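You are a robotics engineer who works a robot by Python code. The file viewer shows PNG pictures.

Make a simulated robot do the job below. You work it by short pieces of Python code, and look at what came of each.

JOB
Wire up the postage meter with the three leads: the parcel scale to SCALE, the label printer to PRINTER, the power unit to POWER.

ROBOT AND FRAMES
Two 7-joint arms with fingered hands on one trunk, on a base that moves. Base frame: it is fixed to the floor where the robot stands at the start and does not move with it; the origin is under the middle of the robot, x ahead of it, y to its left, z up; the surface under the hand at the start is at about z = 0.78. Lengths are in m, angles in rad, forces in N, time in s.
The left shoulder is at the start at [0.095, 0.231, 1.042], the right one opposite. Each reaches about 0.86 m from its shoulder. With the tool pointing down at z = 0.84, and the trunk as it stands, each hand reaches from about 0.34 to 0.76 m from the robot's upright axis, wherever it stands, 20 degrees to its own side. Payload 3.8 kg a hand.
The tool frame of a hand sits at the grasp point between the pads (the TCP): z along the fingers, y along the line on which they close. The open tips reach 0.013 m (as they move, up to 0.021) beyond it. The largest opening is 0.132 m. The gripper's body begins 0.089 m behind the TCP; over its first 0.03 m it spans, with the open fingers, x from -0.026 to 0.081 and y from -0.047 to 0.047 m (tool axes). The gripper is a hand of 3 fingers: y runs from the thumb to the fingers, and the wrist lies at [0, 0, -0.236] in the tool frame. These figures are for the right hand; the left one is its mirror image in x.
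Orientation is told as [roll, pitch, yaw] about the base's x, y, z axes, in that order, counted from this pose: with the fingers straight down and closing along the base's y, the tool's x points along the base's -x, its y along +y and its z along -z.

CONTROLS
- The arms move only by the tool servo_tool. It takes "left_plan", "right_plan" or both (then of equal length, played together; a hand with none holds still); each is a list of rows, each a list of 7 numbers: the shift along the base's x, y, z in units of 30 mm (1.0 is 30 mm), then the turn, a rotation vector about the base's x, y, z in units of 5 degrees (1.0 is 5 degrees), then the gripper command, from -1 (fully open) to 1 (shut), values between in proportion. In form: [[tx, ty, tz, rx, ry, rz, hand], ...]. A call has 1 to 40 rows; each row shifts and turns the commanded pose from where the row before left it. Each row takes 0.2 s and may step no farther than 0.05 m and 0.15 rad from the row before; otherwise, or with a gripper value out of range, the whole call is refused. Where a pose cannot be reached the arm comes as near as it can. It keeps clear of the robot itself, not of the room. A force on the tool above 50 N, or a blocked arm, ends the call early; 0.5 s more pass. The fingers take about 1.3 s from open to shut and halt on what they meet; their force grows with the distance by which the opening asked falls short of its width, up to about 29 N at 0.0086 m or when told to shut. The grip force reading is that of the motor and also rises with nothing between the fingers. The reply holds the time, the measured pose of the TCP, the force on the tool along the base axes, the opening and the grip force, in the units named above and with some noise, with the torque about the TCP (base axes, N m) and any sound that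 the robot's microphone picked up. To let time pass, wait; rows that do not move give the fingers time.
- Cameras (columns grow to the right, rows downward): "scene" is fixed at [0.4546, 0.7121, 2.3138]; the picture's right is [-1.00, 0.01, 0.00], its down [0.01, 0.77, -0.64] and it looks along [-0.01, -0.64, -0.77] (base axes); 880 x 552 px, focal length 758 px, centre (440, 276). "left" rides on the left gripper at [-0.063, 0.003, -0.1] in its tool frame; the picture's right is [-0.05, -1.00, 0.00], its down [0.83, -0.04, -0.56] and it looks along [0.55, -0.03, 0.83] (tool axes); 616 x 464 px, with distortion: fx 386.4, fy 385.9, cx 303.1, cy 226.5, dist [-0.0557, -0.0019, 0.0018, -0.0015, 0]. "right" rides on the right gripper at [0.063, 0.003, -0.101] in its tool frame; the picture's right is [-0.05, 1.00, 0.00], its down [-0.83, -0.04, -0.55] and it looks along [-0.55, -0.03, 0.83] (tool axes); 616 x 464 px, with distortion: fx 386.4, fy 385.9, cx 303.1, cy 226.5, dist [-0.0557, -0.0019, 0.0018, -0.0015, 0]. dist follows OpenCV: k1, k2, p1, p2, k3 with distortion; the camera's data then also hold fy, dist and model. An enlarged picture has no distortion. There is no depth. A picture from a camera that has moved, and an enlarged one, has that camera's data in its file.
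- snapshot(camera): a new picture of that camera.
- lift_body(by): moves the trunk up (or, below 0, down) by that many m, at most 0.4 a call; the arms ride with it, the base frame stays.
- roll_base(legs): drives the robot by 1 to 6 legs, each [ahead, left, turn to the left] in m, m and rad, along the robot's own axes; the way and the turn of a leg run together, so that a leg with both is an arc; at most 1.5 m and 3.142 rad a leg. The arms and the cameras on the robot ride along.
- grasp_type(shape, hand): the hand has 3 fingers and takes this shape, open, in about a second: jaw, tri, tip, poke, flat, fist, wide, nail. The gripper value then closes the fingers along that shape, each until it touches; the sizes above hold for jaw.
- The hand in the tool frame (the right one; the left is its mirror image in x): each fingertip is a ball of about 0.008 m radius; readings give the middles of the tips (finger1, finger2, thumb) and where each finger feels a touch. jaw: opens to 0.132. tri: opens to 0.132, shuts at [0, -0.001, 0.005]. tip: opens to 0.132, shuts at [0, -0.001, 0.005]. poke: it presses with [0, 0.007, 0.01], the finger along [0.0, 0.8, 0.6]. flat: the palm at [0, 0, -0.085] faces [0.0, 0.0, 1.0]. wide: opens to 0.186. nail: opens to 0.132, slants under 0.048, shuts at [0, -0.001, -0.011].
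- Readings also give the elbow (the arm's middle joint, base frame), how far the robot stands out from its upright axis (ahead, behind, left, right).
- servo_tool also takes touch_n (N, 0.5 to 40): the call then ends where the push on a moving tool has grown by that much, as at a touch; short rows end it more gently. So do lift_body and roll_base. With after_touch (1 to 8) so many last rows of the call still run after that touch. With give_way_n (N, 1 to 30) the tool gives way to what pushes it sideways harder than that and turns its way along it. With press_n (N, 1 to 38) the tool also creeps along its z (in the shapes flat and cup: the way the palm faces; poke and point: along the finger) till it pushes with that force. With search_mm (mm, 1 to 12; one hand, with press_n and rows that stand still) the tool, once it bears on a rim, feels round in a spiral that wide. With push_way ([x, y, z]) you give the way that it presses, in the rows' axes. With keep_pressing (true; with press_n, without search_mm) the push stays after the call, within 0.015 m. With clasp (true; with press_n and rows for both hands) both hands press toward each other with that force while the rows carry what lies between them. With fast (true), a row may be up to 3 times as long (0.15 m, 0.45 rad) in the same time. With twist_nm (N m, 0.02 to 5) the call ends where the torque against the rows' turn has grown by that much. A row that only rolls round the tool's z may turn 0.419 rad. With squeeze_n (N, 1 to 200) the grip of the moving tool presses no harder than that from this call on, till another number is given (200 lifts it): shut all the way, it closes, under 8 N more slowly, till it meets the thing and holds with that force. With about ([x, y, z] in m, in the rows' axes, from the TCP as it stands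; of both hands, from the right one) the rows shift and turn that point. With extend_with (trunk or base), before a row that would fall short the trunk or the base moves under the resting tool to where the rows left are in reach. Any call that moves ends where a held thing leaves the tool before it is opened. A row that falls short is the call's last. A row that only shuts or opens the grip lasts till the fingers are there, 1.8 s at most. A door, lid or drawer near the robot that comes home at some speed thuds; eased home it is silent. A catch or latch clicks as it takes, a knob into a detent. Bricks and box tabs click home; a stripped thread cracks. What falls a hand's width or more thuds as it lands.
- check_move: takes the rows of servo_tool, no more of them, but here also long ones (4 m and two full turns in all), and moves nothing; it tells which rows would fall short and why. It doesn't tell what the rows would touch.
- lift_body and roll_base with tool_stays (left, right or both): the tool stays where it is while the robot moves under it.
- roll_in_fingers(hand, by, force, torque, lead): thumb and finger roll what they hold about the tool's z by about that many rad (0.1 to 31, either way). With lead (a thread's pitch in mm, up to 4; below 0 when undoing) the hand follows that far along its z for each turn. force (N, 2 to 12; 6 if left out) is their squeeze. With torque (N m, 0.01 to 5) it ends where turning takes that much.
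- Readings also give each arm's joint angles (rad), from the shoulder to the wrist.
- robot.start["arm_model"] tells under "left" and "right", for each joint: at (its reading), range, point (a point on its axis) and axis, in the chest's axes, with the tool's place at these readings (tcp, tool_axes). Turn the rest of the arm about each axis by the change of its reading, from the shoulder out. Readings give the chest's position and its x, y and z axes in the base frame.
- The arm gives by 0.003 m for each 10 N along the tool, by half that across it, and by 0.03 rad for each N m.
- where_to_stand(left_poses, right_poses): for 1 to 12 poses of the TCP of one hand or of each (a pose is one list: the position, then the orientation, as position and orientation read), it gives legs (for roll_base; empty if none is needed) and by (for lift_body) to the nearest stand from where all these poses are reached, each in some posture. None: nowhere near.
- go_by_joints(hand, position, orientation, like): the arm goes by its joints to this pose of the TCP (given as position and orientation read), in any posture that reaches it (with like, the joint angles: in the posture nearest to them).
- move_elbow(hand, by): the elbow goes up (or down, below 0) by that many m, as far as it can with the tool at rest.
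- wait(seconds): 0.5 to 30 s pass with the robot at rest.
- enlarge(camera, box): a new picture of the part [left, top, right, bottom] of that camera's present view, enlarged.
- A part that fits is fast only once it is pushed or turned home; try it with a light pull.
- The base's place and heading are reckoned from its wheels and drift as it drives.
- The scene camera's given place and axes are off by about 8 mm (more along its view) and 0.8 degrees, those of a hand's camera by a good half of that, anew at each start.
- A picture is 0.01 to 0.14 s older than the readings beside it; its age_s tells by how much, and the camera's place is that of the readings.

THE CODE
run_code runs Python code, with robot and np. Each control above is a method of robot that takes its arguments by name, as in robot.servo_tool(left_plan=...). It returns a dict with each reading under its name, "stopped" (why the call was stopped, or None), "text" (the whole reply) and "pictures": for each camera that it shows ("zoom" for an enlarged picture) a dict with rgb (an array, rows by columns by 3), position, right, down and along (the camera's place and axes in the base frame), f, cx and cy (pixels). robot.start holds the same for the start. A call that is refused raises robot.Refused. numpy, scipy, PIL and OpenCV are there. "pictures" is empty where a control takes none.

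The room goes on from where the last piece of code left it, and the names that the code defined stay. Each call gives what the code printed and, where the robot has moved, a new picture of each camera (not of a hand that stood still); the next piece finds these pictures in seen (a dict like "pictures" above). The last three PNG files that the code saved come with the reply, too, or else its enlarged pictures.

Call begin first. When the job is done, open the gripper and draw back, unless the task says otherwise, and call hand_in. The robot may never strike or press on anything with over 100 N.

Request:
begin()

```text
The code runs in /workdir/runs/start0.
clock: 0.0
left_position: [0.4664, -0.0209, 1.1087]
left_orientation: [-0.001, -0.001, 0.0]
left_ft_force: [0.3, -0.1, -0.1]
left_wrist_torque: [0.0, -0.01, 0.01]
left_gripper_width: 0.1317
left_finger_force: 0.0
left_shape: jaw
left_fingertips: [[-0.0123, 0.0739, 0.0052], [0.0117, 0.0745, 0.0051], [-0.0002, -0.076, 0.0045]]
left_joint angles: [2.693, 0.667, -1.328, 1.22, -1.028, 1.911, -0.314]
left_elbow: [0.356, 0.2309, 1.2306]
right_position: [0.303, -0.3181, 1.1315]
right_orientation: [0.001, 0.0, 0.001]
right_ft_force: [-0.2, -0.1, -0.5]
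right_wrist_torque: [-0.02, 0.02, 0.01]
right_gripper_width: 0.1319
right_finger_force: 0.1
right_shape: jaw
right_fingertips: [[0.0125, 0.0737, 0.0051], [-0.0116, 0.0745, 0.0042], [0.0005, -0.0751, 0.0045]]
right_joint angles: [1.047, 2.55, 0.061, 1.85, -0.518, 1.834, 2.075]
right_elbow: [0.052, -0.4417, 1.2653]
trunk travel left (down, up): [-0.325, 0.157]
robot x, y, heading: [-0.0004, -0.0004, 0.005]
stands out: [0.555, 0.283, 0.304, 0.52]
chest position: [0.0521, 0.0005, 1.0248]
chest axes: [[0.8578, 0.0, -0.514], [0.0, 1.0, 0.0], [0.514, 0.0, 0.8578]]
at 0 s; pictures: scene, right, left
```

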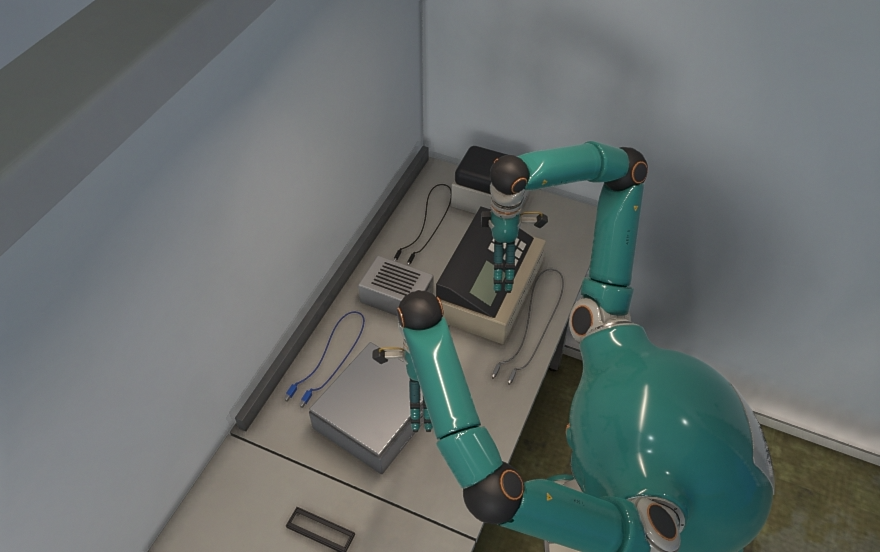

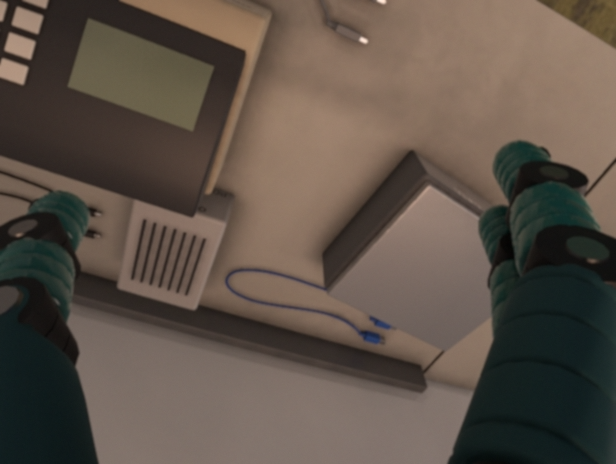

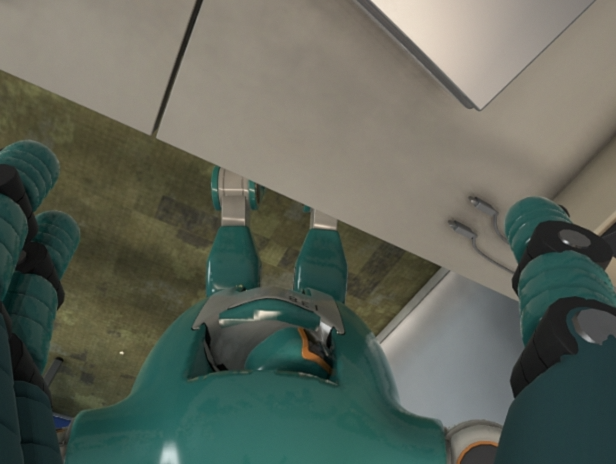

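```python
print(robot.start.keys())
for k,v in robot.start['pictures'].items(): print(k,{a:b for a,b in v.items() if a!='rgb'})
print(robot.start['arm_model'])
r=robot.enlarge(camera='scene',box=[340,130,600,330])
r=robot.enlarge(camera='scene',box=[260,270,480,480])
r=robot.enlarge(camera='scene',box=[420,220,600,400])
```

```text
dict_keys(['stopped', 'text', 'clock', 'left_position', 'left_orientation', 'left_ft_force', 'left_wrist_torque', 'left_gripper_width', 'left_finger_force', 'left_shape', 'left_fingertips', 'left_joint angles', 'left_elbow', 'right_position', 'right_orientation', 'right_ft_force', 'right_wrist_torque', 'right_gripper_width', 'right_finger_force', 'right_shape', 'right_fingertips', 'right_joint angles', 'right_elbow', 'trunk travel left (down, up)', 'robot x, y, heading', 'stands out', 'chest position', 'chest axes', 'pictures', 'arm_model'])
scene {'position': array([0.4546, 0.7121, 2.3138]), 'right': array([-0.9999,  0.0138,  0.    ]), 'down': array([ 0.0106,  0.7712, -0.6365]), 'along': array([-0.0088, -0.6365, -0.7713]), 'f': 758.3, 'cx': 440.0, 'cy': 276.0, 'age_s': 0.039}
right {'position': array([ 0.2386, -0.3142,  1.2322]), 'right': array([ 5.070e-02,  9.988e-01, -9.000e-04]), 'down': array([ 0.8309, -0.0417,  0.5547]), 'along': array([ 0.554 , -0.0289, -0.832 ]), 'f': 386.4, 'cx': 303.1, 'cy': 226.5, 'fy': 385.9, 'dist': array([-0.0557, -0.0019,  0.0018, -0.0015,  0.    ]), 'model': 'radial', 'age_s': 0.054}
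left {'position': array([ 0.5284, -0.0174,  1.2083]), 'right': array([ 5.210e-02, -9.986e-01,  7.000e-04]), 'down': array([-0.8302, -0.0429,  0.5559]), 'along': array([-0.5551, -0.0295, -0.8313]), 'f': 386.4, 'cx': 303.1, 'cy': 226.5, 'fy': 385.9, 'dist': array([-0.0557, -0.0019,  0.0018, -0.0015,  0.    ]), 'model': 'radial', 'age_s': 0.027}
{'left': {'at': [2.69252, 0.66759, -1.3282, 1.21946, -1.02852, 1.91148, -0.31433], 'range': [[-1.15192, 2.96706], [-0.40143, 2.56563], [-2.56563, 2.56563], [0.03491, 2.51327], [-2.86234, 2.86234], [-2.00713, 2.00713], [-3.00197, 3.00197]], 'point': [[0.02, 0.1739, 0.0], [0.0289, 0.2314, 0.037], [0.068, 0.2406, 0.125], [0.1575, 0.2328, 0.3341], [0.1769, 0.1601, 0.3996], [0.1928, -0.0212, 0.4881], [0.2211, -0.0212, 0.4409]], 'axis': [[0.0, -0.9553, -0.2955], [-0.9009, -0.1283, 0.4147], [-0.4051, -0.0948, -0.9093], [0.9119, -0.1126, -0.3946], [-0.0784, 0.8961, -0.4369], [0.8156, 0.3097, 0.4888], [-0.5142, 0.0004, 0.8577]], 'slides': [False, False, False, False, False, False, False], 'tcp': [0.3143, -0.0213, 0.2853], 'tool_axes': [[-0.8577, -0.0006, -0.5142], [-0.0003, 1.0, -0.0007], [0.5142, -0.0004, -0.8577]]}, 'right': {'at': [1.04737, 2.54975, 0.06056, 1.85057, -0.51819, 1.83417, 2.0752], 'range': [[-1.15192, 2.96706], [-0.40143, 2.56563], [-2.56563, 2.56563], [0.03491, 2.51327], [-2.86234, 2.86234], [-2.00713, 2.00713], [-3.00197, 3.00197]], 'point': [[0.02, -0.1739, 0.0], [0.0377, -0.2399, 0.0097], [-0.0149, -0.3028, 0.061], [-0.1241, -0.4409, 0.2053], [-0.0796, -0.4125, 0.2899], [0.0399, -0.318, 0.4232], [0.0682, -0.318, 0.376]], 'axis': [[0.0, -0.9553, 0.2955], [-0.4999, -0.2559, -0.8274], [-0.5439, -0.6507, 0.5299], [-0.7031, 0.6981, 0.1356], [0.5905, 0.4669, 0.6583], [-0.4145, 0.8753, -0.249], [0.5148, -0.0001, -0.8573]], 'slides':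 [False, False, False, False, False, False, False], 'tcp': [0.1616, -0.318, 0.2205], 'tool_axes': [[-0.8573, -0.0002, -0.5148], [-0.0001, 1.0, -0.0001], [0.5148, -0.0001, -0.8573]]}}
at 0 s; pictures: 002_zoom.png, 003_zoom.png, 004_zoom.png
```

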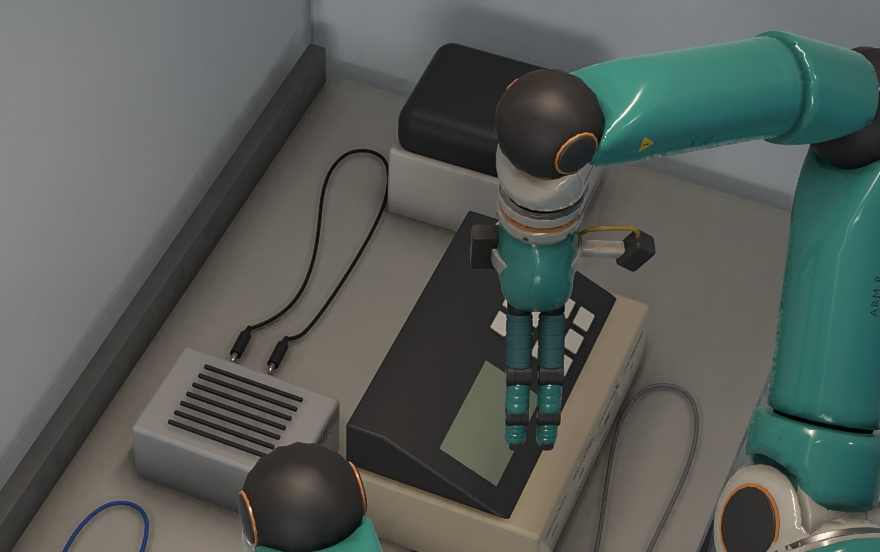

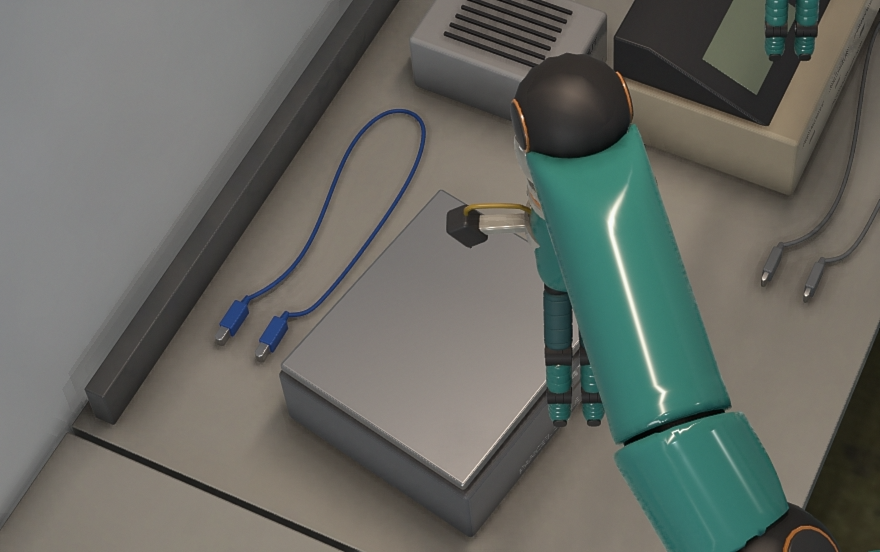

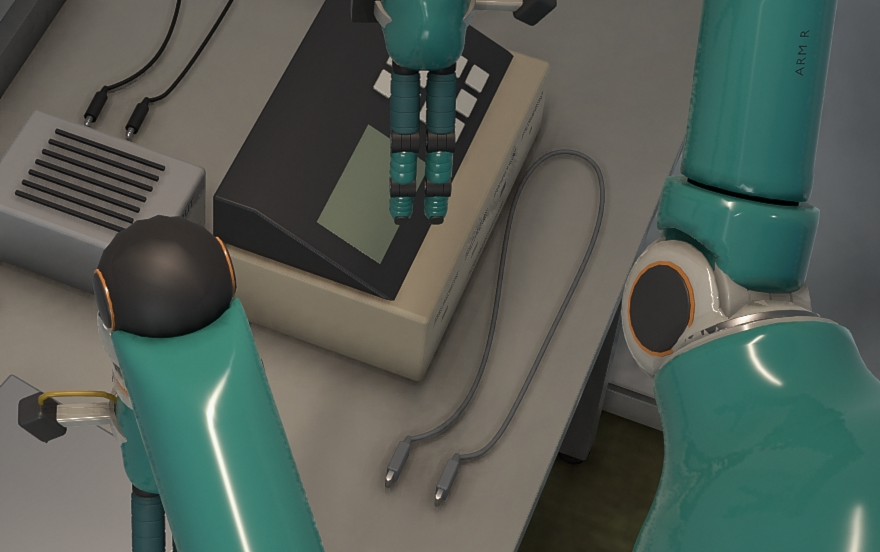

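```python
import cv2, numpy as np
from PIL import Image
from scipy.spatial.transform import Rotation as Rot
np.set_printoptions(precision=4,suppress=True,linewidth=150)
def ray(p,u,v):
    if 'dist' in p and p.get('dist') is not None:
        K=np.array([[p['f'],0,p['cx']],[0,p.get('fy',p['f']),p['cy']],[0,0,1]])
        x,y=cv2.undistortPoints(np.array([[[u,v]]],float),K,np.array(p['dist'],float))[0,0]
    else:
        x=(u-p['cx'])/p['f']; y=(v-p['cy'])/p.get('fy',p['f'])
    d=np.array(p['along'])+x*np.array(p['right'])+y*np.array(p['down'])
    return np.array(p['position']),d/np.linalg.norm(d)
def onz(p,u,v,z):
    o,d=ray(p,u,v); return o+d*(z-o[2])/d[2]
def onplane(p,u,v,p0,n):
    o,d=ray(p,u,v); return o+d*np.dot(np.array(p0)-o,n)/np.dot(d,n)
def proj(p,X):
    X=np.array(X,float)-np.array(p['position'])
    x=X@np.array(p['right'])/(X@np.array(p['along'])); y=X@np.array(p['down'])/(X@np.array(p['along']))
    if 'dist' in p and p.get('dist') is not None:
        k1,k2,p1,p2,k3=p['dist']; r2=x*x+y*y; f=1+k1*r2+k2*r2*r2
        x,y=x*f+2*p1*x*y+p2*(r2+2*x*x), y*f+p1*(r2+2*y*y)+2*p2*x*y
    return np.array([p['cx']+p['f']*x,p['cy']+p.get('fy',p['f'])*y])
def tri(obs):
    A=np.zeros((3,3));b=np.zeros(3);R=[]
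    for p,u,v in obs:
        o,d=ray(p,u,v);M=np.eye(3)-np.outer(d,d);A+=M;b+=M@o;R.append((M,o))
    X=np.linalg.solve(A,b)
    return X,[float(np.linalg.norm(M@(X-o))) for M,o in R]
S=robot.start['pictures']['scene'];PR=robot.start['pictures']['right'];PL=robot.start['pictures']['left']
for n,(u,v) in dict(meterFL=(505,342),gplug1=(496,371),gplug2=(513,376),gloop=(552,269),bl1=(291,391),bl2=(306,398),blloop=(356,312),bk1=(398,254),bk2=(411,258),bkloop=(443,184),scaleFL=(381,472),tabFL=(475,541),tabBL=(231,433),tabBR=(428,155),tabF=(560,335),prn=(452,207),pw=(361,303)).items():
    print(n,onz(S,u,v,0.78))
print(tri([(S,496,371),(PR,348,33),(PL,484,205)]))
print(tri([(S,306,398),(PR,382,322)]))
print(tri([(S,291,391),(PR,372,337)]))
print(tri([(S,379,455),(PR,590,300)]))
print(tri([(S,475,541),(PL,155,135)]))
```

```text
meterFL [ 0.281  -0.3421  0.78  ]
gplug1 [ 0.3081 -0.2591  0.78  ]
gplug2 [ 0.2687 -0.2446  0.78  ]
gloop [ 0.1408 -0.5735  0.78  ]
bl1 [ 0.7891 -0.2109  0.78  ]
bl2 [ 0.7523 -0.1917  0.78  ]
blloop [ 0.6507 -0.4388  0.78  ]
bk1 [ 0.5489 -0.6318  0.78  ]
bk2 [ 0.5138 -0.6171  0.78  ]
bkloop [ 0.4236 -0.9011  0.78  ]
scaleFL [ 0.5722 -0.0062  0.78  ]
tabFL [0.3755 0.1466 0.78  ]
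tabBL [ 0.9114 -0.1042  0.78  ]
tabBR [ 0.4668 -1.0279  0.78  ]
tabF [ 0.144  -0.3611  0.78  ]
prn [ 0.3996 -0.8068  0.78  ]
pw [ 0.6396 -0.4672  0.78  ]
(array([ 0.2971, -0.2654,  0.7785]), [0.011471495654495081, 0.004947797188478404, 0.008190156922897473])
(array([ 0.7561, -0.2018,  0.7649]), [0.0012684137505967323, 0.0012684137505970514])
(array([ 0.792 , -0.2185,  0.768 ]), [0.00033403504743558486, 0.00033403504743557754])
(array([0.5713, 0.0147, 0.9091]), [0.004530280044147943, 0.004530280044147826])
(array([0.37  , 0.1457, 0.7857]), [0.006396088119983042, 0.0063960881199830915])
at 0 s; pictures: none, as the robot has not moved
```

```python
print(onz(PL,50,370,0),onz(PL,75,420,0),onz(PL,440,268,0),onz(PL,365,345,0))
R0=np.diag([-1.,1,-1])
st={'r':robot.start}
def upd(r):
    if 'right_position' in r: st['r']=r
    return r
def ori2R(o): return Rot.from_euler('xyz',o).as_matrix()@R0
def R2ori(R): return Rot.from_matrix(R@R0).as_euler('xyz')
def pose(h):
    r=st['r']; return np.array(r[h+'_position']),ori2R(r[h+'_orientation'])
def brief(r,h=None):
    for hh in ([h] if h else ['left','right']):
        print(hh,'p',np.array(r[hh+'_position']),'o',np.degrees(r[hh+'_orientation']).round(1),'F',r[hh+'_ft_force'],'T',r[hh+'_wrist_torque'],'w',r[hh+'_gripper_width'],'ff',r[hh+'_finger_force'],'q',r[hh+'_joint angles'],'el',r[hh+'_elbow'])
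    print(' stopped:',r['stopped'],'| t',r['clock'],'base',r['robot x, y, heading'],'chest',r['chest position'])
r=upd(robot.roll_base(legs=[[-0.17,0.05,0],[0,0,-0.43]]))
print(r['text'])
```

```text
[-1.2435  1.2084  0.    ] [-1.7277  1.2186 -0.    ] [-0.4533 -0.6305  0.    ] [-0.9427 -0.3909  0.    ]
clock: 2.8
left_position: [0.2431, -0.1651, 1.1079]
left_orientation: [0.0, 0.0, -0.428]
left_ft_force: [0.4, 0.9, 0.3]
left_wrist_torque: [0.0, -0.01, -0.01]
left_gripper_width: 0.1317
left_finger_force: 0.1
left_shape: jaw
left_fingertips: [[-0.0123, 0.0739, 0.0052], [0.0117, 0.0745, 0.0051], [-0.0002, -0.076, 0.0045]]
left_joint angles: [2.693, 0.667, -1.328, 1.22, -1.028, 1.911, -0.314]
left_elbow: [0.2506, 0.1134, 1.2292]
right_position: [-0.0285, -0.3671, 1.1311]
right_orientation: [0.0, -0.002, -0.427]
right_ft_force: [0.0, 0.1, -0.5]
right_wrist_torque: [-0.02, -0.01, 0.0]
right_gripper_width: 0.1319
right_finger_force: 0.1
right_shape: jaw
right_fingertips: [[0.0125, 0.0737, 0.0051], [-0.0116, 0.0745, 0.0042], [0.0005, -0.0751, 0.0045]]
right_joint angles: [1.047, 2.55, 0.061, 1.85, -0.518, 1.834, 2.075]
right_elbow: [-0.3108, -0.3726, 1.2651]
trunk travel left (down, up): [-0.325, 0.157]
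robot x, y, heading: [-0.1723, 0.0488, -0.431]
stands out: [0.555, 0.283, 0.304, 0.52]
chest position: [-0.1264, 0.0262, 1.0258]
chest axes: [[0.7805, -0.3556, -0.5141], [0.4145, 0.91, -0.0002], [0.4679, -0.213, 0.8577]]
at 3 s; pictures: scene, right, left
```

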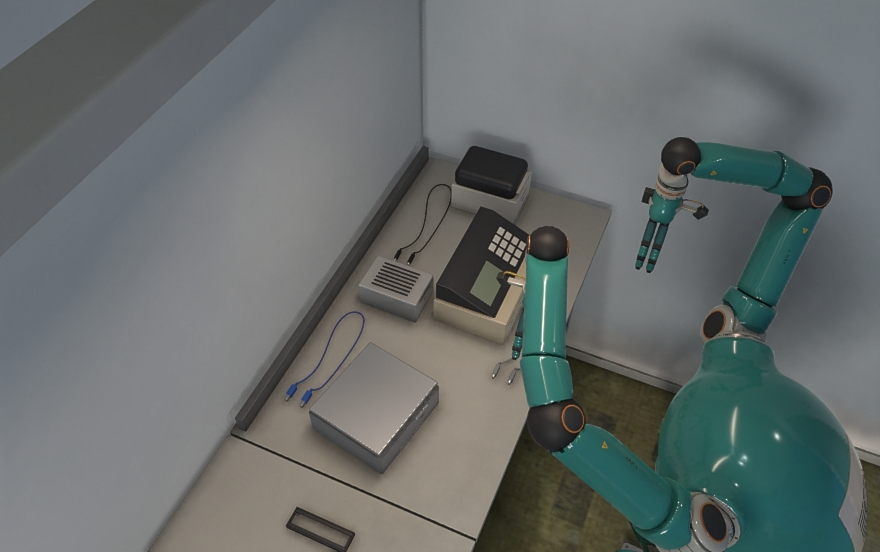

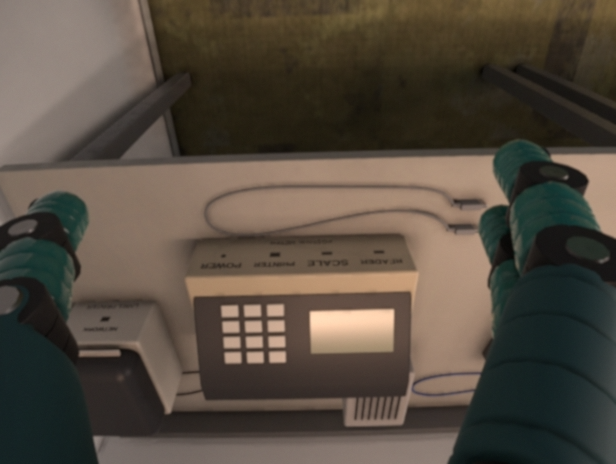

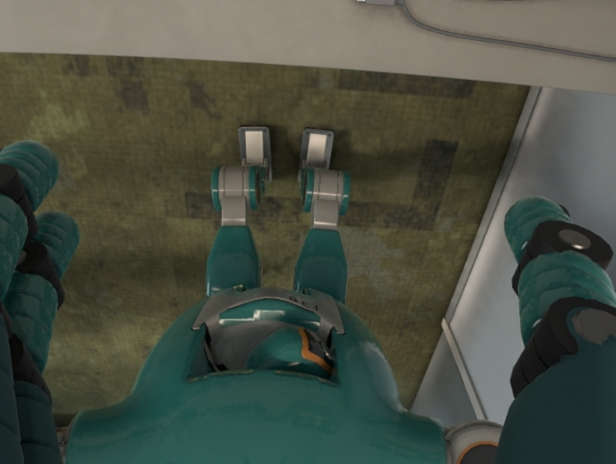

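```python
Z={}
def zoom(cam,box,name,flip=True):
    r=robot.enlarge(camera=cam,box=[int(b) for b in box]); p=r['pictures']['zoom']
    if flip: p=flipP(p)
    Z[name]=p; Image.fromarray(p['rgb']).save(name+'.png'); return p
def flipP(p):
    q=dict(p); H,W=p['rgb'].shape[:2]
    q['rgb']=np.ascontiguousarray(p['rgb'][::-1,::-1]); q['right']=-np.array(p['right']); q['down']=-np.array(p['down']); q['cx']=W-1-p['cx']; q['cy']=H-1-p['cy']
    if 'dist' in p and p['dist'] is not None:
        d=np.array(p['dist'],float).copy(); d[2]*=-1; d[3]*=-1; q['dist']=d
    return q
p=zoom('right',[180,180,430,340],'m1'); print({a:b for a,b in p.items() if a!='rgb'},p['rgb'].shape)
p=zoom('right',[50,280,190,380],'p1')
p=zoom('right',[410,175,510,255],'g1')
```

```text
{'position': array([-0.0848, -0.3377,  1.2316]), 'right': array([-0.4616, -0.8871, -0.0025]), 'down': array([-0.7363,  0.3848, -0.5565]), 'along': array([ 0.4946, -0.2551, -0.8308]), 'f': 942.7, 'cx': 312.5, 'cy': 312.8, 'age_s': 0.036} (462, 616, 3)
at 3 s; pictures: m1.png, p1.png, g1.png
```

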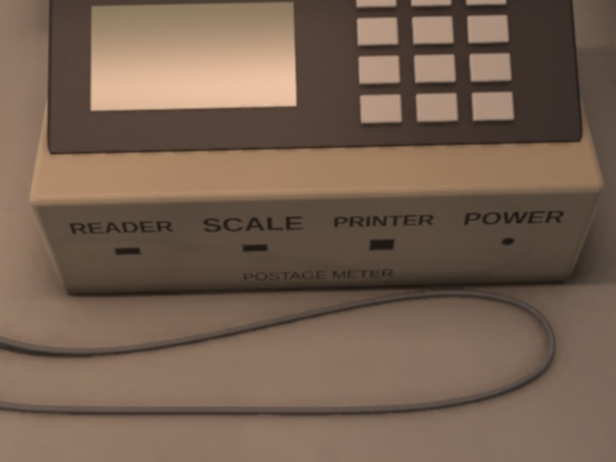

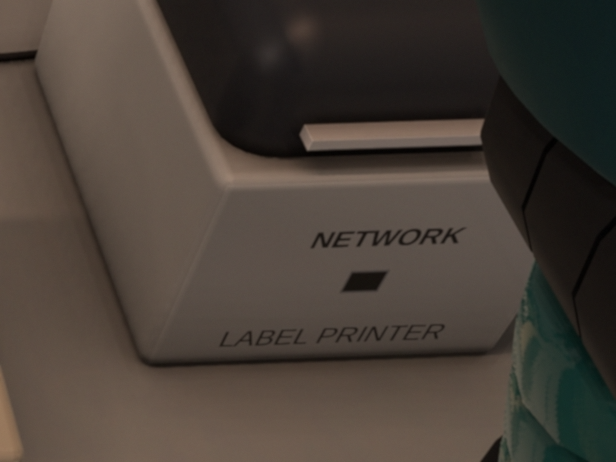

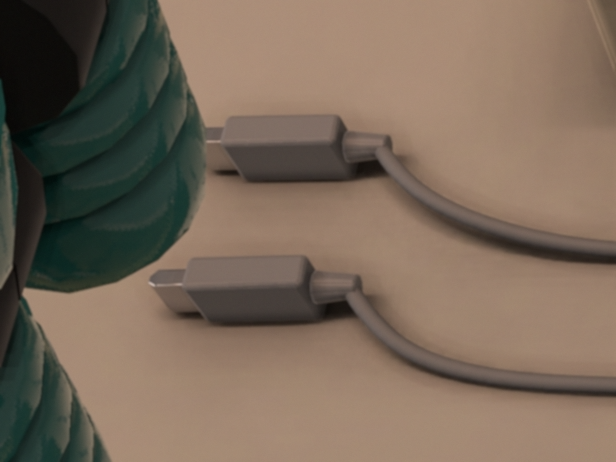

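```python
TH=-0.428
RT=Rot.from_euler('z',TH).as_matrix()
def T2B(p): return RT@np.array(p,float)
def B2T(p): return RT.T@np.array(p,float)
def Rx(d): return Rot.from_euler('x',d,degrees=True).as_matrix()
def Ry(d): return Rot.from_euler('y',d,degrees=True).as_matrix()
def Rz(d): return Rot.from_euler('z',d,degrees=True).as_matrix()
def RTool(h,yaw=0,tilt=0,roll=0):
    # table frame; yaw 0: camera is on the robot's side of the hand, looking ahead; tilt>0: fingers lean ahead
    base=R0 if h=='right' else Rz(180)@R0
    return RT@Rz(yaw)@Ry(-tilt)@Rx(roll)@base
grip={'left':-1.,'right':-1.}
def rows_to(p0,Ra,p1,Rb,g,step=0.03,rstep=0.12,n=None):
    dp=np.array(p1)-p0; rv=Rot.from_matrix(Rb@Ra.T).as_rotvec()
    if n is None: n=int(max(1,np.ceil(np.linalg.norm(dp)/step),np.ceil(np.linalg.norm(rv)/rstep)))
    return [list(dp/n/0.03)+list(np.degrees(rv)/n/5)+[g] for _ in range(n)]
def servo(h,rows,**kw):
    rows=[[float(x) for x in r] for r in rows]
    r=upd(robot.servo_tool(**{h+'_plan':rows},**kw)); grip[h]=rows[-1][6]
    st['pics']=r['pictures']; return r
def plan(h,way,g=None,step=0.03,rstep=0.12):
    p,R=pose(h); rows=[]
    if g is None: g=grip[h]
    for p1,R1 in way:
        if R1 is None: R1=R
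        if p1 is None: p1=p
        rows+=rows_to(p,R,p1,R1,g,step,rstep); p,R=np.array(p1),R1
    return rows
def check(h,way):
    rows=plan(h,way,step=0.049,rstep=0.149)
    if len(rows)>40: rows=plan(h,way,step=0.1,rstep=0.3)
    r=robot.check_move(**{h+'_plan':[[float(x) for x in r] for r in rows]}); print(r['text']); return r
def go(h,way,g=None,step=0.03,rstep=0.12,**kw):
    rows=plan(h,way,g,step,rstep)
    while rows:
        r=servo(h,rows[:40],**kw); rows=rows[40:]
        if r['stopped']: print('STOPPED',r['stopped']); break
    return r
def tb(h):
    p,R=pose(h); base=R0 if h=='right' else Rz(180)@R0
    e=Rot.from_matrix(RT.T@R@base.T).as_euler('xyz',degrees=True)
    r=st['r']
    print(h,'T-pos',B2T(p),'yaw %.1f tilt %.1f roll %.1f'%(e[2],-e[1],e[0]),'F(T)',B2T(r[h+'_ft_force']).round(1),'Tq',B2T(r[h+'_wrist_torque']).round(2),'w',r[h+'_gripper_width'],'ff',r[h+'_finger_force'],'q',r[h+'_joint angles'],'elT',B2T(r[h+'_elbow']).round(2),'stop',r['stopped'])
def snap(cam,name=None):
    r=robot.snapshot(camera=cam); p=r['pictures'][cam]
    if cam!='scene': p=flipP(p)
    if name: Z[name]=p; Image.fromarray(p['rgb']).save(name+'.png')
    return p
def baseT():
    b=st['r']['robot x, y, heading']; print('base T',B2T([b[0],b[1],0])[:2],'head',np.degrees(b[2]-TH))
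tb('left');tb('right');baseT()
S=seen['scene']
for n,(u,v) in dict(meterFL=(505,342),gplug1=(496,371),gplug2=(513,376),gloop=(552,269),bl1=(291,391),bl2=(306,398),blloop=(356,312),bk1=(398,254),bk2=(411,258),bkloop=(443,184),scaleFL=(381,472),scaleFR=(438,403),tabFL=(475,541),tabBL=(231,433),tabBR=(428,155),tabFR=(611,208),prnBL=(452,207),prnFL=(514,222),pwBL=(361,303),pwFL=(415,322)).items():
    print(n,B2T(onz(S,u,v,0.78)))
for n,(u,v) in dict(FL=(67,294),FR=(572,283)).items(): print(n,B2T(onz(Z['m1'],u,v,0.78)))
for n,(u,v) in dict(FL=(143,364),FR=(495,352)).items(): print(n,B2T(onz(Z['p1'],u,v,0.78)))
check('right',[(T2B([0.2,-0.3,1.0]),RTool('right',0,10))])
check('left',[(T2B([0.25,0.2,1.1]),None)])
```

```text
left T-pos [ 0.2897 -0.0493  1.1079] yaw -180.0 tilt -0.0 roll 0.0 F(T) [-0.   1.   0.3] Tq [ 0.   -0.01 -0.01] w 0.1317 ff 0.1 q [2.693, 0.667, -1.328, 1.22, -1.028, 1.911, -0.314] elT [0.18 0.21 1.23] stop None
right T-pos [ 0.1264 -0.3458  1.1311] yaw 0.1 tilt 0.1 roll -0.0 F(T) [-0.   0.1 -0.5] Tq [-0.01 -0.02  0.  ] w 0.1319 ff 0.1 q [1.047, 2.55, 0.061, 1.85, -0.518, 1.834, 2.075] elT [-0.13 -0.47  1.27] stop None
base T [-0.177  -0.0271] head -0.17188733853924712
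meterFL [ 0.3976 -0.1946  0.78  ]
gplug1 [ 0.3878 -0.1079  0.78  ]
gplug2 [ 0.346 -0.111  0.78 ]
gloop [ 0.3662 -0.4633  0.78  ]
bl1 [0.8055 0.1356 0.78  ]
bl2 [0.7641 0.1378 0.78  ]
blloop [ 0.7741 -0.1291  0.78  ]
bk1 [ 0.7616 -0.347   0.78  ]
bk2 [ 0.7236 -0.3482  0.78  ]
bkloop [ 0.7594 -0.644   0.78  ]
scaleFL [0.5231 0.2319 0.78  ]
scaleFR [0.479  0.0269 0.78  ]
tabFL [0.2808 0.2893 0.78  ]
tabBL [0.8725 0.2835 0.78  ]
tabBR [ 0.8513 -0.7414  0.78  ]
tabFR [ 0.2846 -0.7458  0.78  ]
prnBL [ 0.6984 -0.5682  0.78  ]
prnFL [ 0.5172 -0.5838  0.78  ]
pwBL [ 0.7758 -0.1596  0.78  ]
pwFL [ 0.6247 -0.1608  0.78  ]
FL [ 0.3861 -0.2143  0.78  ]
FR [ 0.3781 -0.5106  0.78  ]
FL [ 0.4958 -0.6027  0.78  ]
FR [ 0.4947 -0.7406  0.78  ]
every row is in reach
right fingertips at the last pose, as now bent (base frame): [[0.078, -0.284, 0.993], [0.099, -0.294, 0.997], [0.027, -0.424, 0.996]]
every row is in reach
left fingertips at the last pose, as now bent (base frame): [[0.352, 0.14, 1.095], [0.331, 0.15, 1.095], [0.28, 0.01, 1.096]]
at 3 s; pictures: scene
```

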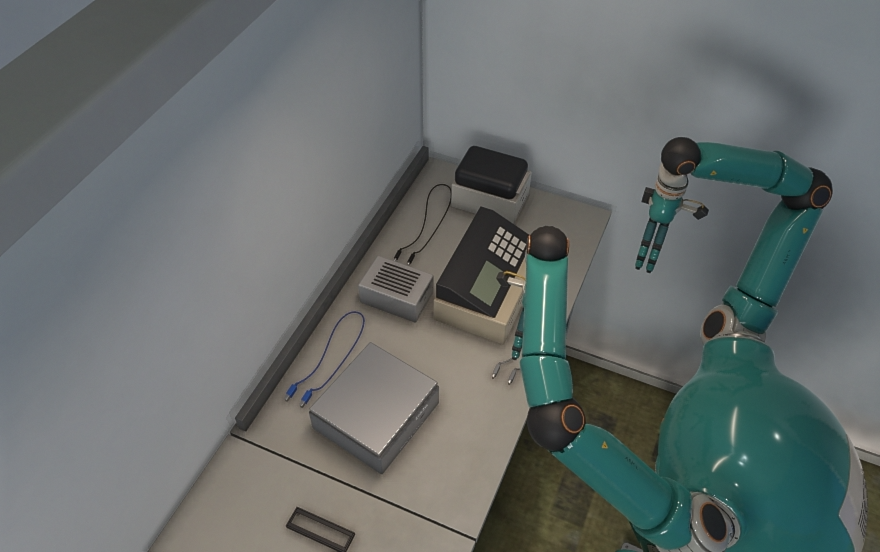

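```python
check('left',[(T2B([0.29,0.05,1.1]),RTool('left',-90)),(T2B([0.29,0.1,1.1]),RTool('left',0))])
check('left',[(T2B([0.29,0.05,1.1]),RTool('left',90)),(T2B([0.29,0.1,1.1]),RTool('left',0))])
r=go('right',[(T2B([0.22,-0.35,0.93]),RTool('right',0,15))]); tb('right'); tb('left')
```

```text
every row is in reach
left fingertips at the last pose, as now bent (base frame): [[0.265, -0.092, 1.096], [0.287, -0.102, 1.096], [0.337, 0.038, 1.097]]
left hand would fall short: row 19, 20, 21, 22 (row 19: joint 6, 7 at its end (1 is at the shoulder); short by 0.002 m and 0.052 rad; another posture of the arm reaches the last pose; with extend_with the robot looks for a place from which the rows are in reach)
left fingertips at the last pose, as now bent (base frame): [[0.265, -0.092, 1.096], [0.287, -0.102, 1.096], [0.337, 0.039, 1.097]]
right T-pos [ 0.2182 -0.3487  0.9277] yaw 0.1 tilt 14.8 roll -0.1 F(T) [ 0.5 -0.1  0.4] Tq [0.02 0.04 0.  ] w 0.1319 ff 0.0 q [1.094, 2.204, -0.272, 2.346, -1.157, 1.237, 2.402] elT [-0.07 -0.54  1.19] stop None
left T-pos [ 0.2896 -0.0499  1.1081] yaw -180.0 tilt -0.0 roll 0.0 F(T) [-0.5 -0.3 -0.4] Tq [-0.   -0.01 -0.02] w 0.1317 ff 0.0 q [2.697, 0.667, -1.328, 1.216, -1.028, 1.915, -0.316] elT [0.18 0.21 1.23] stop None
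at 5 s; pictures: scene, right
```

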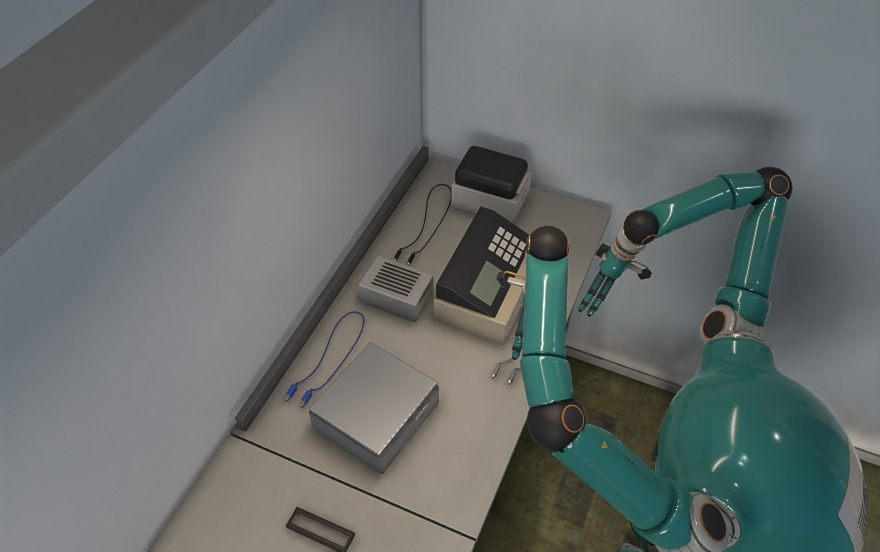

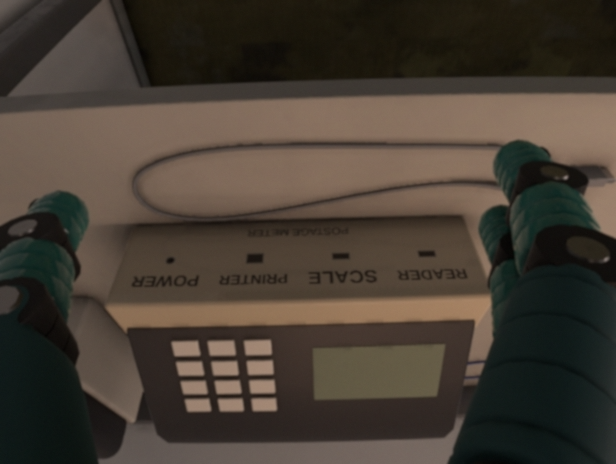

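```python
r=go('left',[(T2B([0.29,0.05,1.1]),RTool('left',-90)),(T2B([0.29,0.1,1.1]),RTool('left',0))]); tb('left')
snap('right','m2')
zoom('right',[150,215,290,305],'m2a')
zoom('right',[310,215,450,305],'m2b')
```

```text
left T-pos [0.291  0.1013 1.0999] yaw 0.0 tilt 0.2 roll -0.0 F(T) [ 1.   0.5 -0.3] Tq [-0.03 -0.    0.  ] w 0.1317 ff 0.1 q [2.848, 1.1, -1.674, 1.541, -0.885, 1.794, 2.609] elT [0.12 0.34 1.25] stop None
at 11 s; pictures: scene, left, m2.png, m2a.png, m2b.png
```

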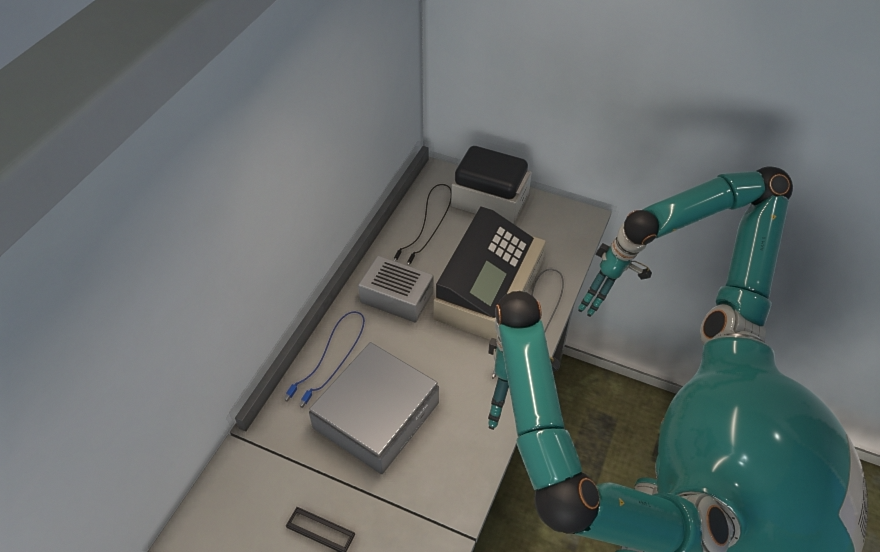

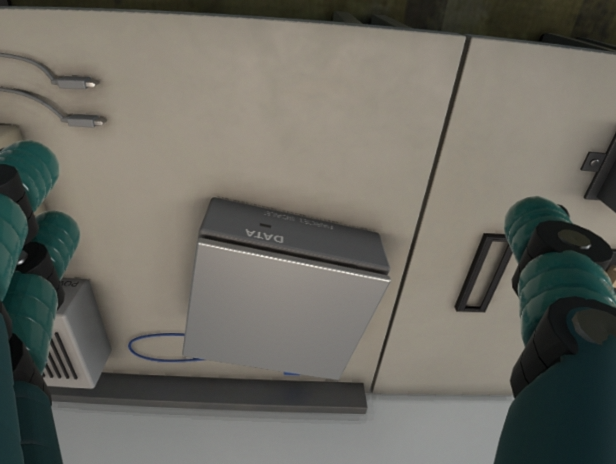

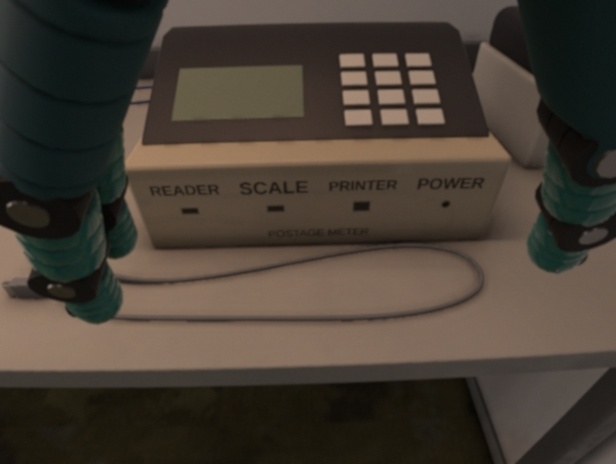

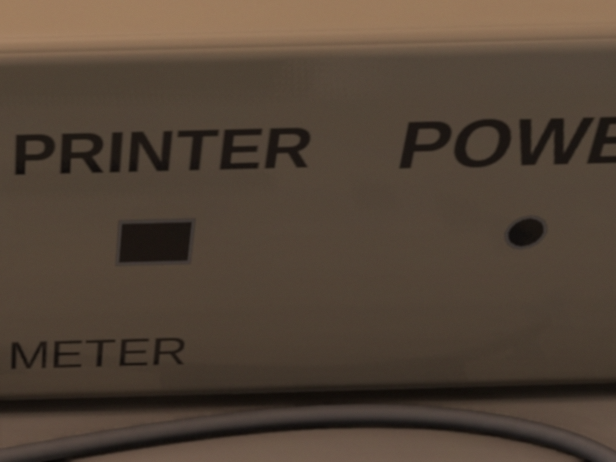

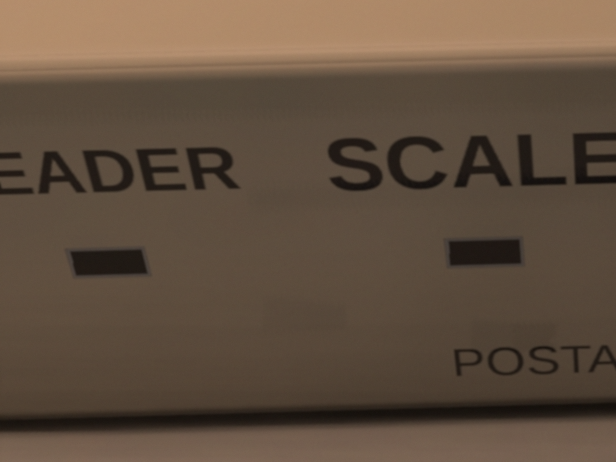

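```python
for n,a,b in [('reader',(127.5,251),('m2b',109,262)),('scale',(255,247.5),('m2b',485,252)),('printer',(382,244.5),('m2a',155.5,242)),('power',(508,241.5),('m2a',526,232))]:
    X,e=tri([(Z['m1'],*a),(Z[b[0]],b[1],b[2])]); print(n,B2T(X),e)
Z['L1']=flipP(seen['left'])
check('right',[(T2B([0.29,-0.35,0.86]),RTool('right',0,40))])
```

```text
reader [ 0.383  -0.2575  0.8227] [0.0008451736550453293, 0.0008451736550453441]
scale [ 0.3804 -0.3271  0.8239] [0.0006375027675023274, 0.0006375027675022171]
printer [ 0.3777 -0.396   0.8251] [0.00024266893919379175, 0.0002426689391936832]
power [ 0.3763 -0.4645  0.825 ] [0.0001717142106737767, 0.0001717142106738845]
every row is in reach
right fingertips at the last pose, as now bent (base frame): [[0.145, -0.37, 0.849], [0.162, -0.378, 0.865], [0.091, -0.51, 0.858]]
at 11 s; pictures: scene
```

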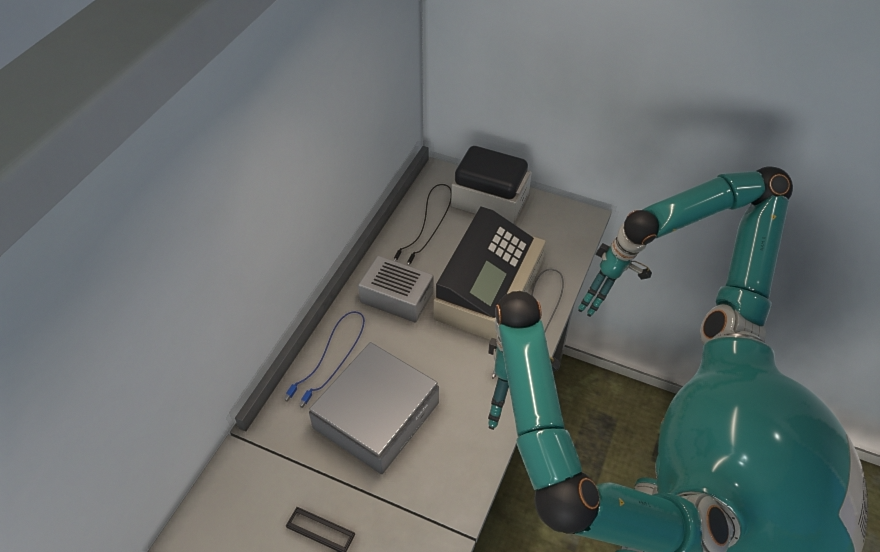

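```python
check('right',[(T2B([0.31,-0.36,0.845]),RTool('right',0,52))])
r=go('right',[(T2B([0.31,-0.36,0.845]),RTool('right',0,52))]); tb('right')
p=seen_r=r['pictures']['right']
def zat(cam,X,name,w=100,flip=True):
    p=robot.snapshot(camera=cam)['pictures'][cam]
    u,v=proj(p,X); H,W=p['rgb'].shape[:2]; h=w*H/W
    u=np.clip(u,w/2,W-w/2); v=np.clip(v,h/2,H-h/2)
    return zoom(cam,[round(u-w/2),round(v-h/2),round(u+w/2),round(v+h/2)],name,flip=flip and cam!='scene')
def bright(name,gam=0.55,gain=1.0):
    a=Z[name]['rgb'].astype(float)/255; a=np.clip(a*gain,0,1)**gam
    Image.fromarray((a*255).astype(np.uint8)).save(name+'.png')
for n,X in [('s_scale',[0.3804,-0.3271,0.824]),('s_prn',[0.3777,-0.396,0.825]),('s_pow',[0.3763,-0.4645,0.825])]:
    zat('right',T2B(X),n,w=80); bright(n)
```

```text
right hand would fall short: row 4, 5 (row 4: joint 4, 7 at its end (1 is at the shoulder); short by 0.025 m and 0.14 rad; another posture of the arm reaches the last pose; with extend_with the robot looks for a place from which the rows are in reach)
right fingertips at the last pose, as now bent (base frame): [[0.161, -0.389, 0.833], [0.175, -0.395, 0.852], [0.106, -0.527, 0.843]]
right T-pos [ 0.2765 -0.3554  0.8786] yaw 0.0 tilt 37.5 roll -0.1 F(T) [ 0.1 -0.2 -0.6] Tq [-0.02  0.01 -0.01] w 0.1319 ff 0.1 q [0.744, 2.452, -0.391, 2.512, -1.984, 0.529, 3.007] elT [-0.07 -0.49  1.24] stop None
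Traceback (most recent call last):
  File "code9", line 4, in <module>
    p=seen_r=r['pictures']['right']
             ~~~~~~~~~~~~~^^^^^^^^^
KeyError: 'right'
at 12 s; pictures: scene, right
```

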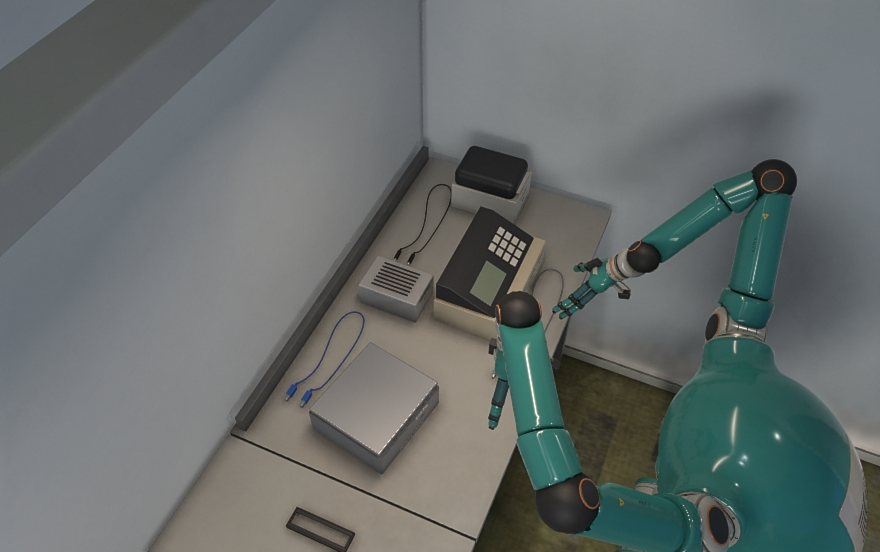

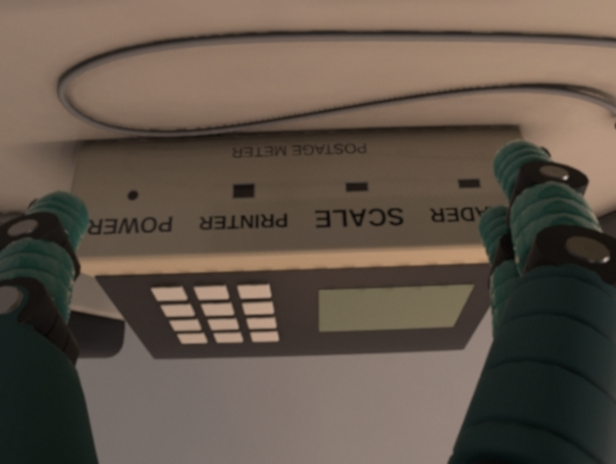

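```python
def zat(cam,X,name,w=100,flip=True):
    p=robot.snapshot(camera=cam)['pictures'][cam]
    u,v=proj(p,X); H,W=p['rgb'].shape[:2]; h=w*H/W
    u=np.clip(u,w/2,W-w/2); v=np.clip(v,h/2,H-h/2)
    return zoom(cam,[round(u-w/2),round(v-h/2),round(u+w/2),round(v+h/2)],name,flip=flip and cam!='scene')
def bright(name,gam=0.55,gain=1.0):
    a=Z[name]['rgb'].astype(float)/255; a=np.clip(a*gain,0,1)**gam
    Image.fromarray((a*255).astype(np.uint8)).save(name+'.png')
for n,X in [('s_scale',[0.3804,-0.3271,0.824]),('s_prn',[0.3777,-0.396,0.825]),('s_pow',[0.3763,-0.4645,0.825])]:
    zat('right',T2B(X),n,w=60); bright(n,0.6,1.5)
```

```text
at 12 s; pictures: s_scale.png, s_prn.png, s_pow.png
```

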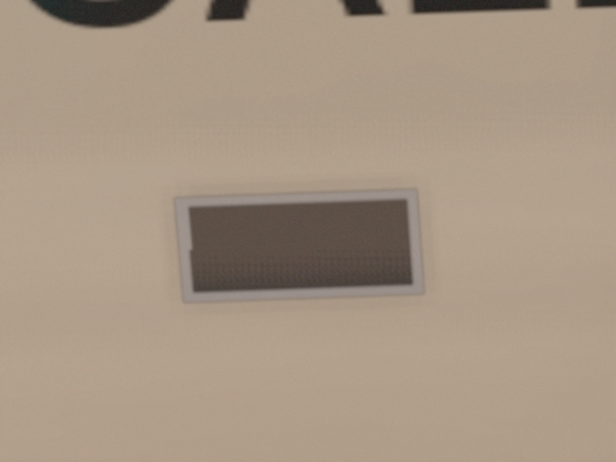

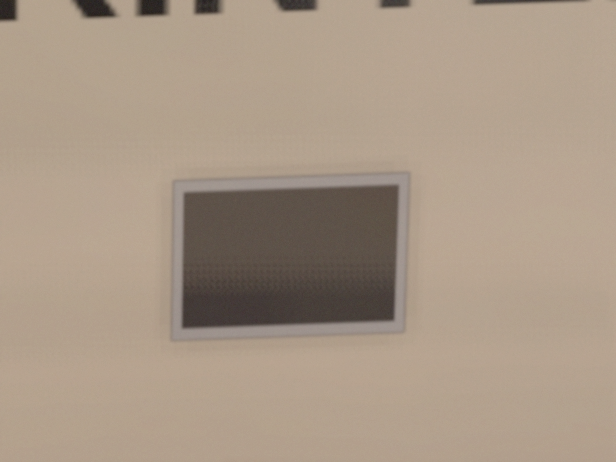

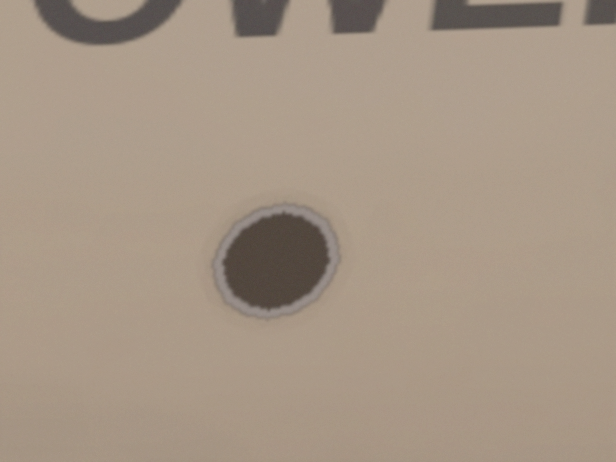

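```python
X1,e=tri([(Z['m1'],255,247.5),(Z['m2b'],485,252),(Z['s_scale'],300,245.5)]);print(B2T(X1),e)
X2,e=tri([(Z['m1'],382,244.5),(Z['m2a'],155.5,242),(Z['s_prn'],290,256)]);print(B2T(X2),e)
X3,e=tri([(Z['m1'],508,241.5),(Z['m2a'],526,232),(Z['s_pow'],276,261)]);print(B2T(X3),e)
nrm=T2B([1,-0.03,0])
for nm,X,pts in [('s_scale',X1,[(190,207),(407,199),(413,284),(194,292)]),('s_prn',X2,[(184,192),(399,184),(394,320),(182,328)]),('s_pow',X3,[(222,265),(330,257),(283,212),(269,310)])]:
    print(nm,[ (B2T(onplane(Z[nm],u,v,X,nrm)-X)*1000).round(1) for u,v in pts])
r=go('right',[(T2B([0.2,-0.35,1.05]),RTool('right',0,0))]); tb('right')
check('left',[(T2B([0.34,-0.06,0.9]),RTool('left',-30))])
check('left',[(T2B([0.36,-0.06,0.9]),RTool('left',-90))])
```

```text
[ 0.3816 -0.3269  0.8225] [0.0004990941974480332, 0.0008727935063233257, 0.0003864035825982967]
[ 0.3801 -0.3961  0.8225] [0.00029153962186815994, 0.0008706296389919077, 0.00077386770098271]
[ 0.3793 -0.4653  0.822 ] [0.0007168233547746634, 0.0008897535609432757, 0.0010197894149425082]
s_scale [array([0.2, 6.6, 2.5]), array([-0.2, -6.2,  2.5]), array([-0.2, -6.2, -3. ]), array([ 0.2,  6.9, -3.1])]
s_prn [array([0.2, 7.1, 4. ]), array([-0.2, -5.7,  4.1]), array([-0.2, -5.6, -4.7]), array([ 0.2,  7.1, -4.8])]
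s_pow [array([ 0.1,  4.4, -0.4]), array([-0.1, -2.3, -0.1]), array([0. , 1. , 3.1]), array([ 0. ,  1.1, -3.5])]
right T-pos [ 0.2019 -0.3493  1.0489] yaw 0.2 tilt 0.3 roll 0.5 F(T) [-0.6  0.5 -0.3] Tq [-0.01  0.03  0.02] w 0.1319 ff 0.1 q [0.738, 2.372, 0.208, 1.894, -0.724, 1.646, 2.147] elT [-0.06 -0.49  1.24] stop None
every row is in reach
left fingertips at the last pose, as now bent (base frame): [[0.217, -0.23, 0.894], [0.231, -0.249, 0.894], [0.345, -0.153, 0.895]]
every row is in reach
left fingertips at the last pose, as now bent (base frame): [[0.24, -0.164, 0.895], [0.23, -0.185, 0.895], [0.37, -0.236, 0.896]]
at 14 s; pictures: scene, right
```

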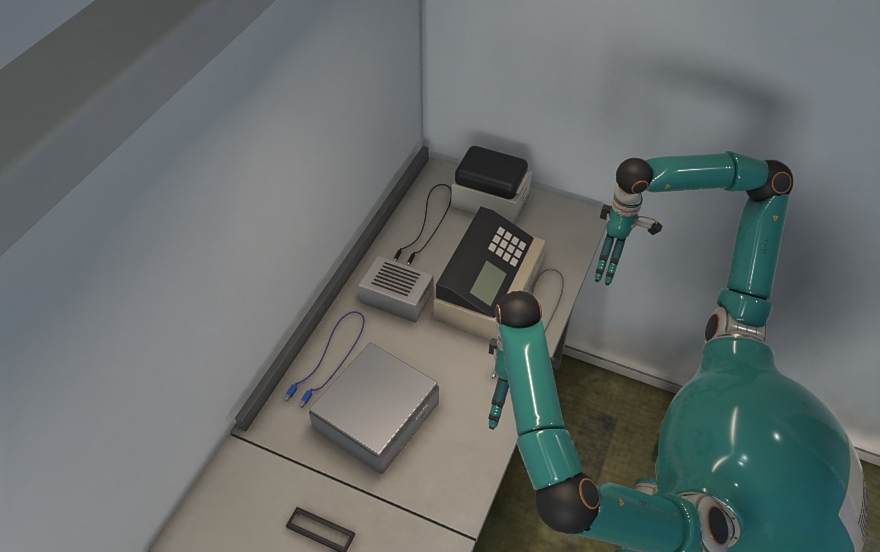

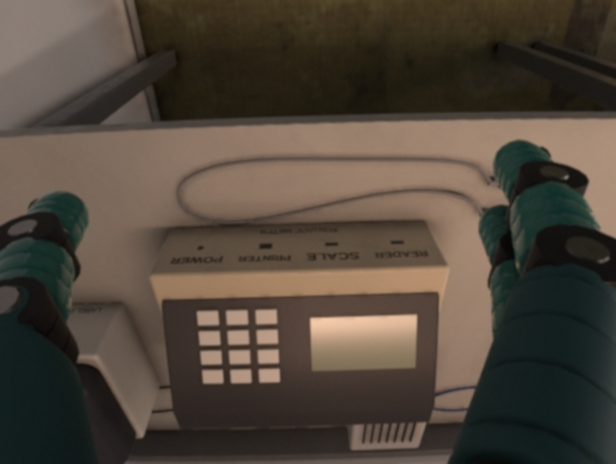

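```python
r=go('left',[(T2B([0.35,0.0,1.0]),RTool('left',-70)),(T2B([0.35,-0.05,0.87]),RTool('left',-80))]); tb('left')
snap('left','gl0')
zat('left',T2B([0.36,-0.125,0.785]),'gl1',w=170)
```

```text
left T-pos [ 0.3498 -0.0487  0.8676] yaw -80.0 tilt -0.2 roll -0.2 F(T) [ 0.6 -0.3 -0.3] Tq [0.   0.   0.01] w 0.1317 ff 0.0 q [2.375, 0.665, -1.583, 1.443, -1.23, 1.452, 1.417] elT [0.23 0.22 1.13] stop None
at 18 s; pictures: scene, left, gl0.png, gl1.png
```

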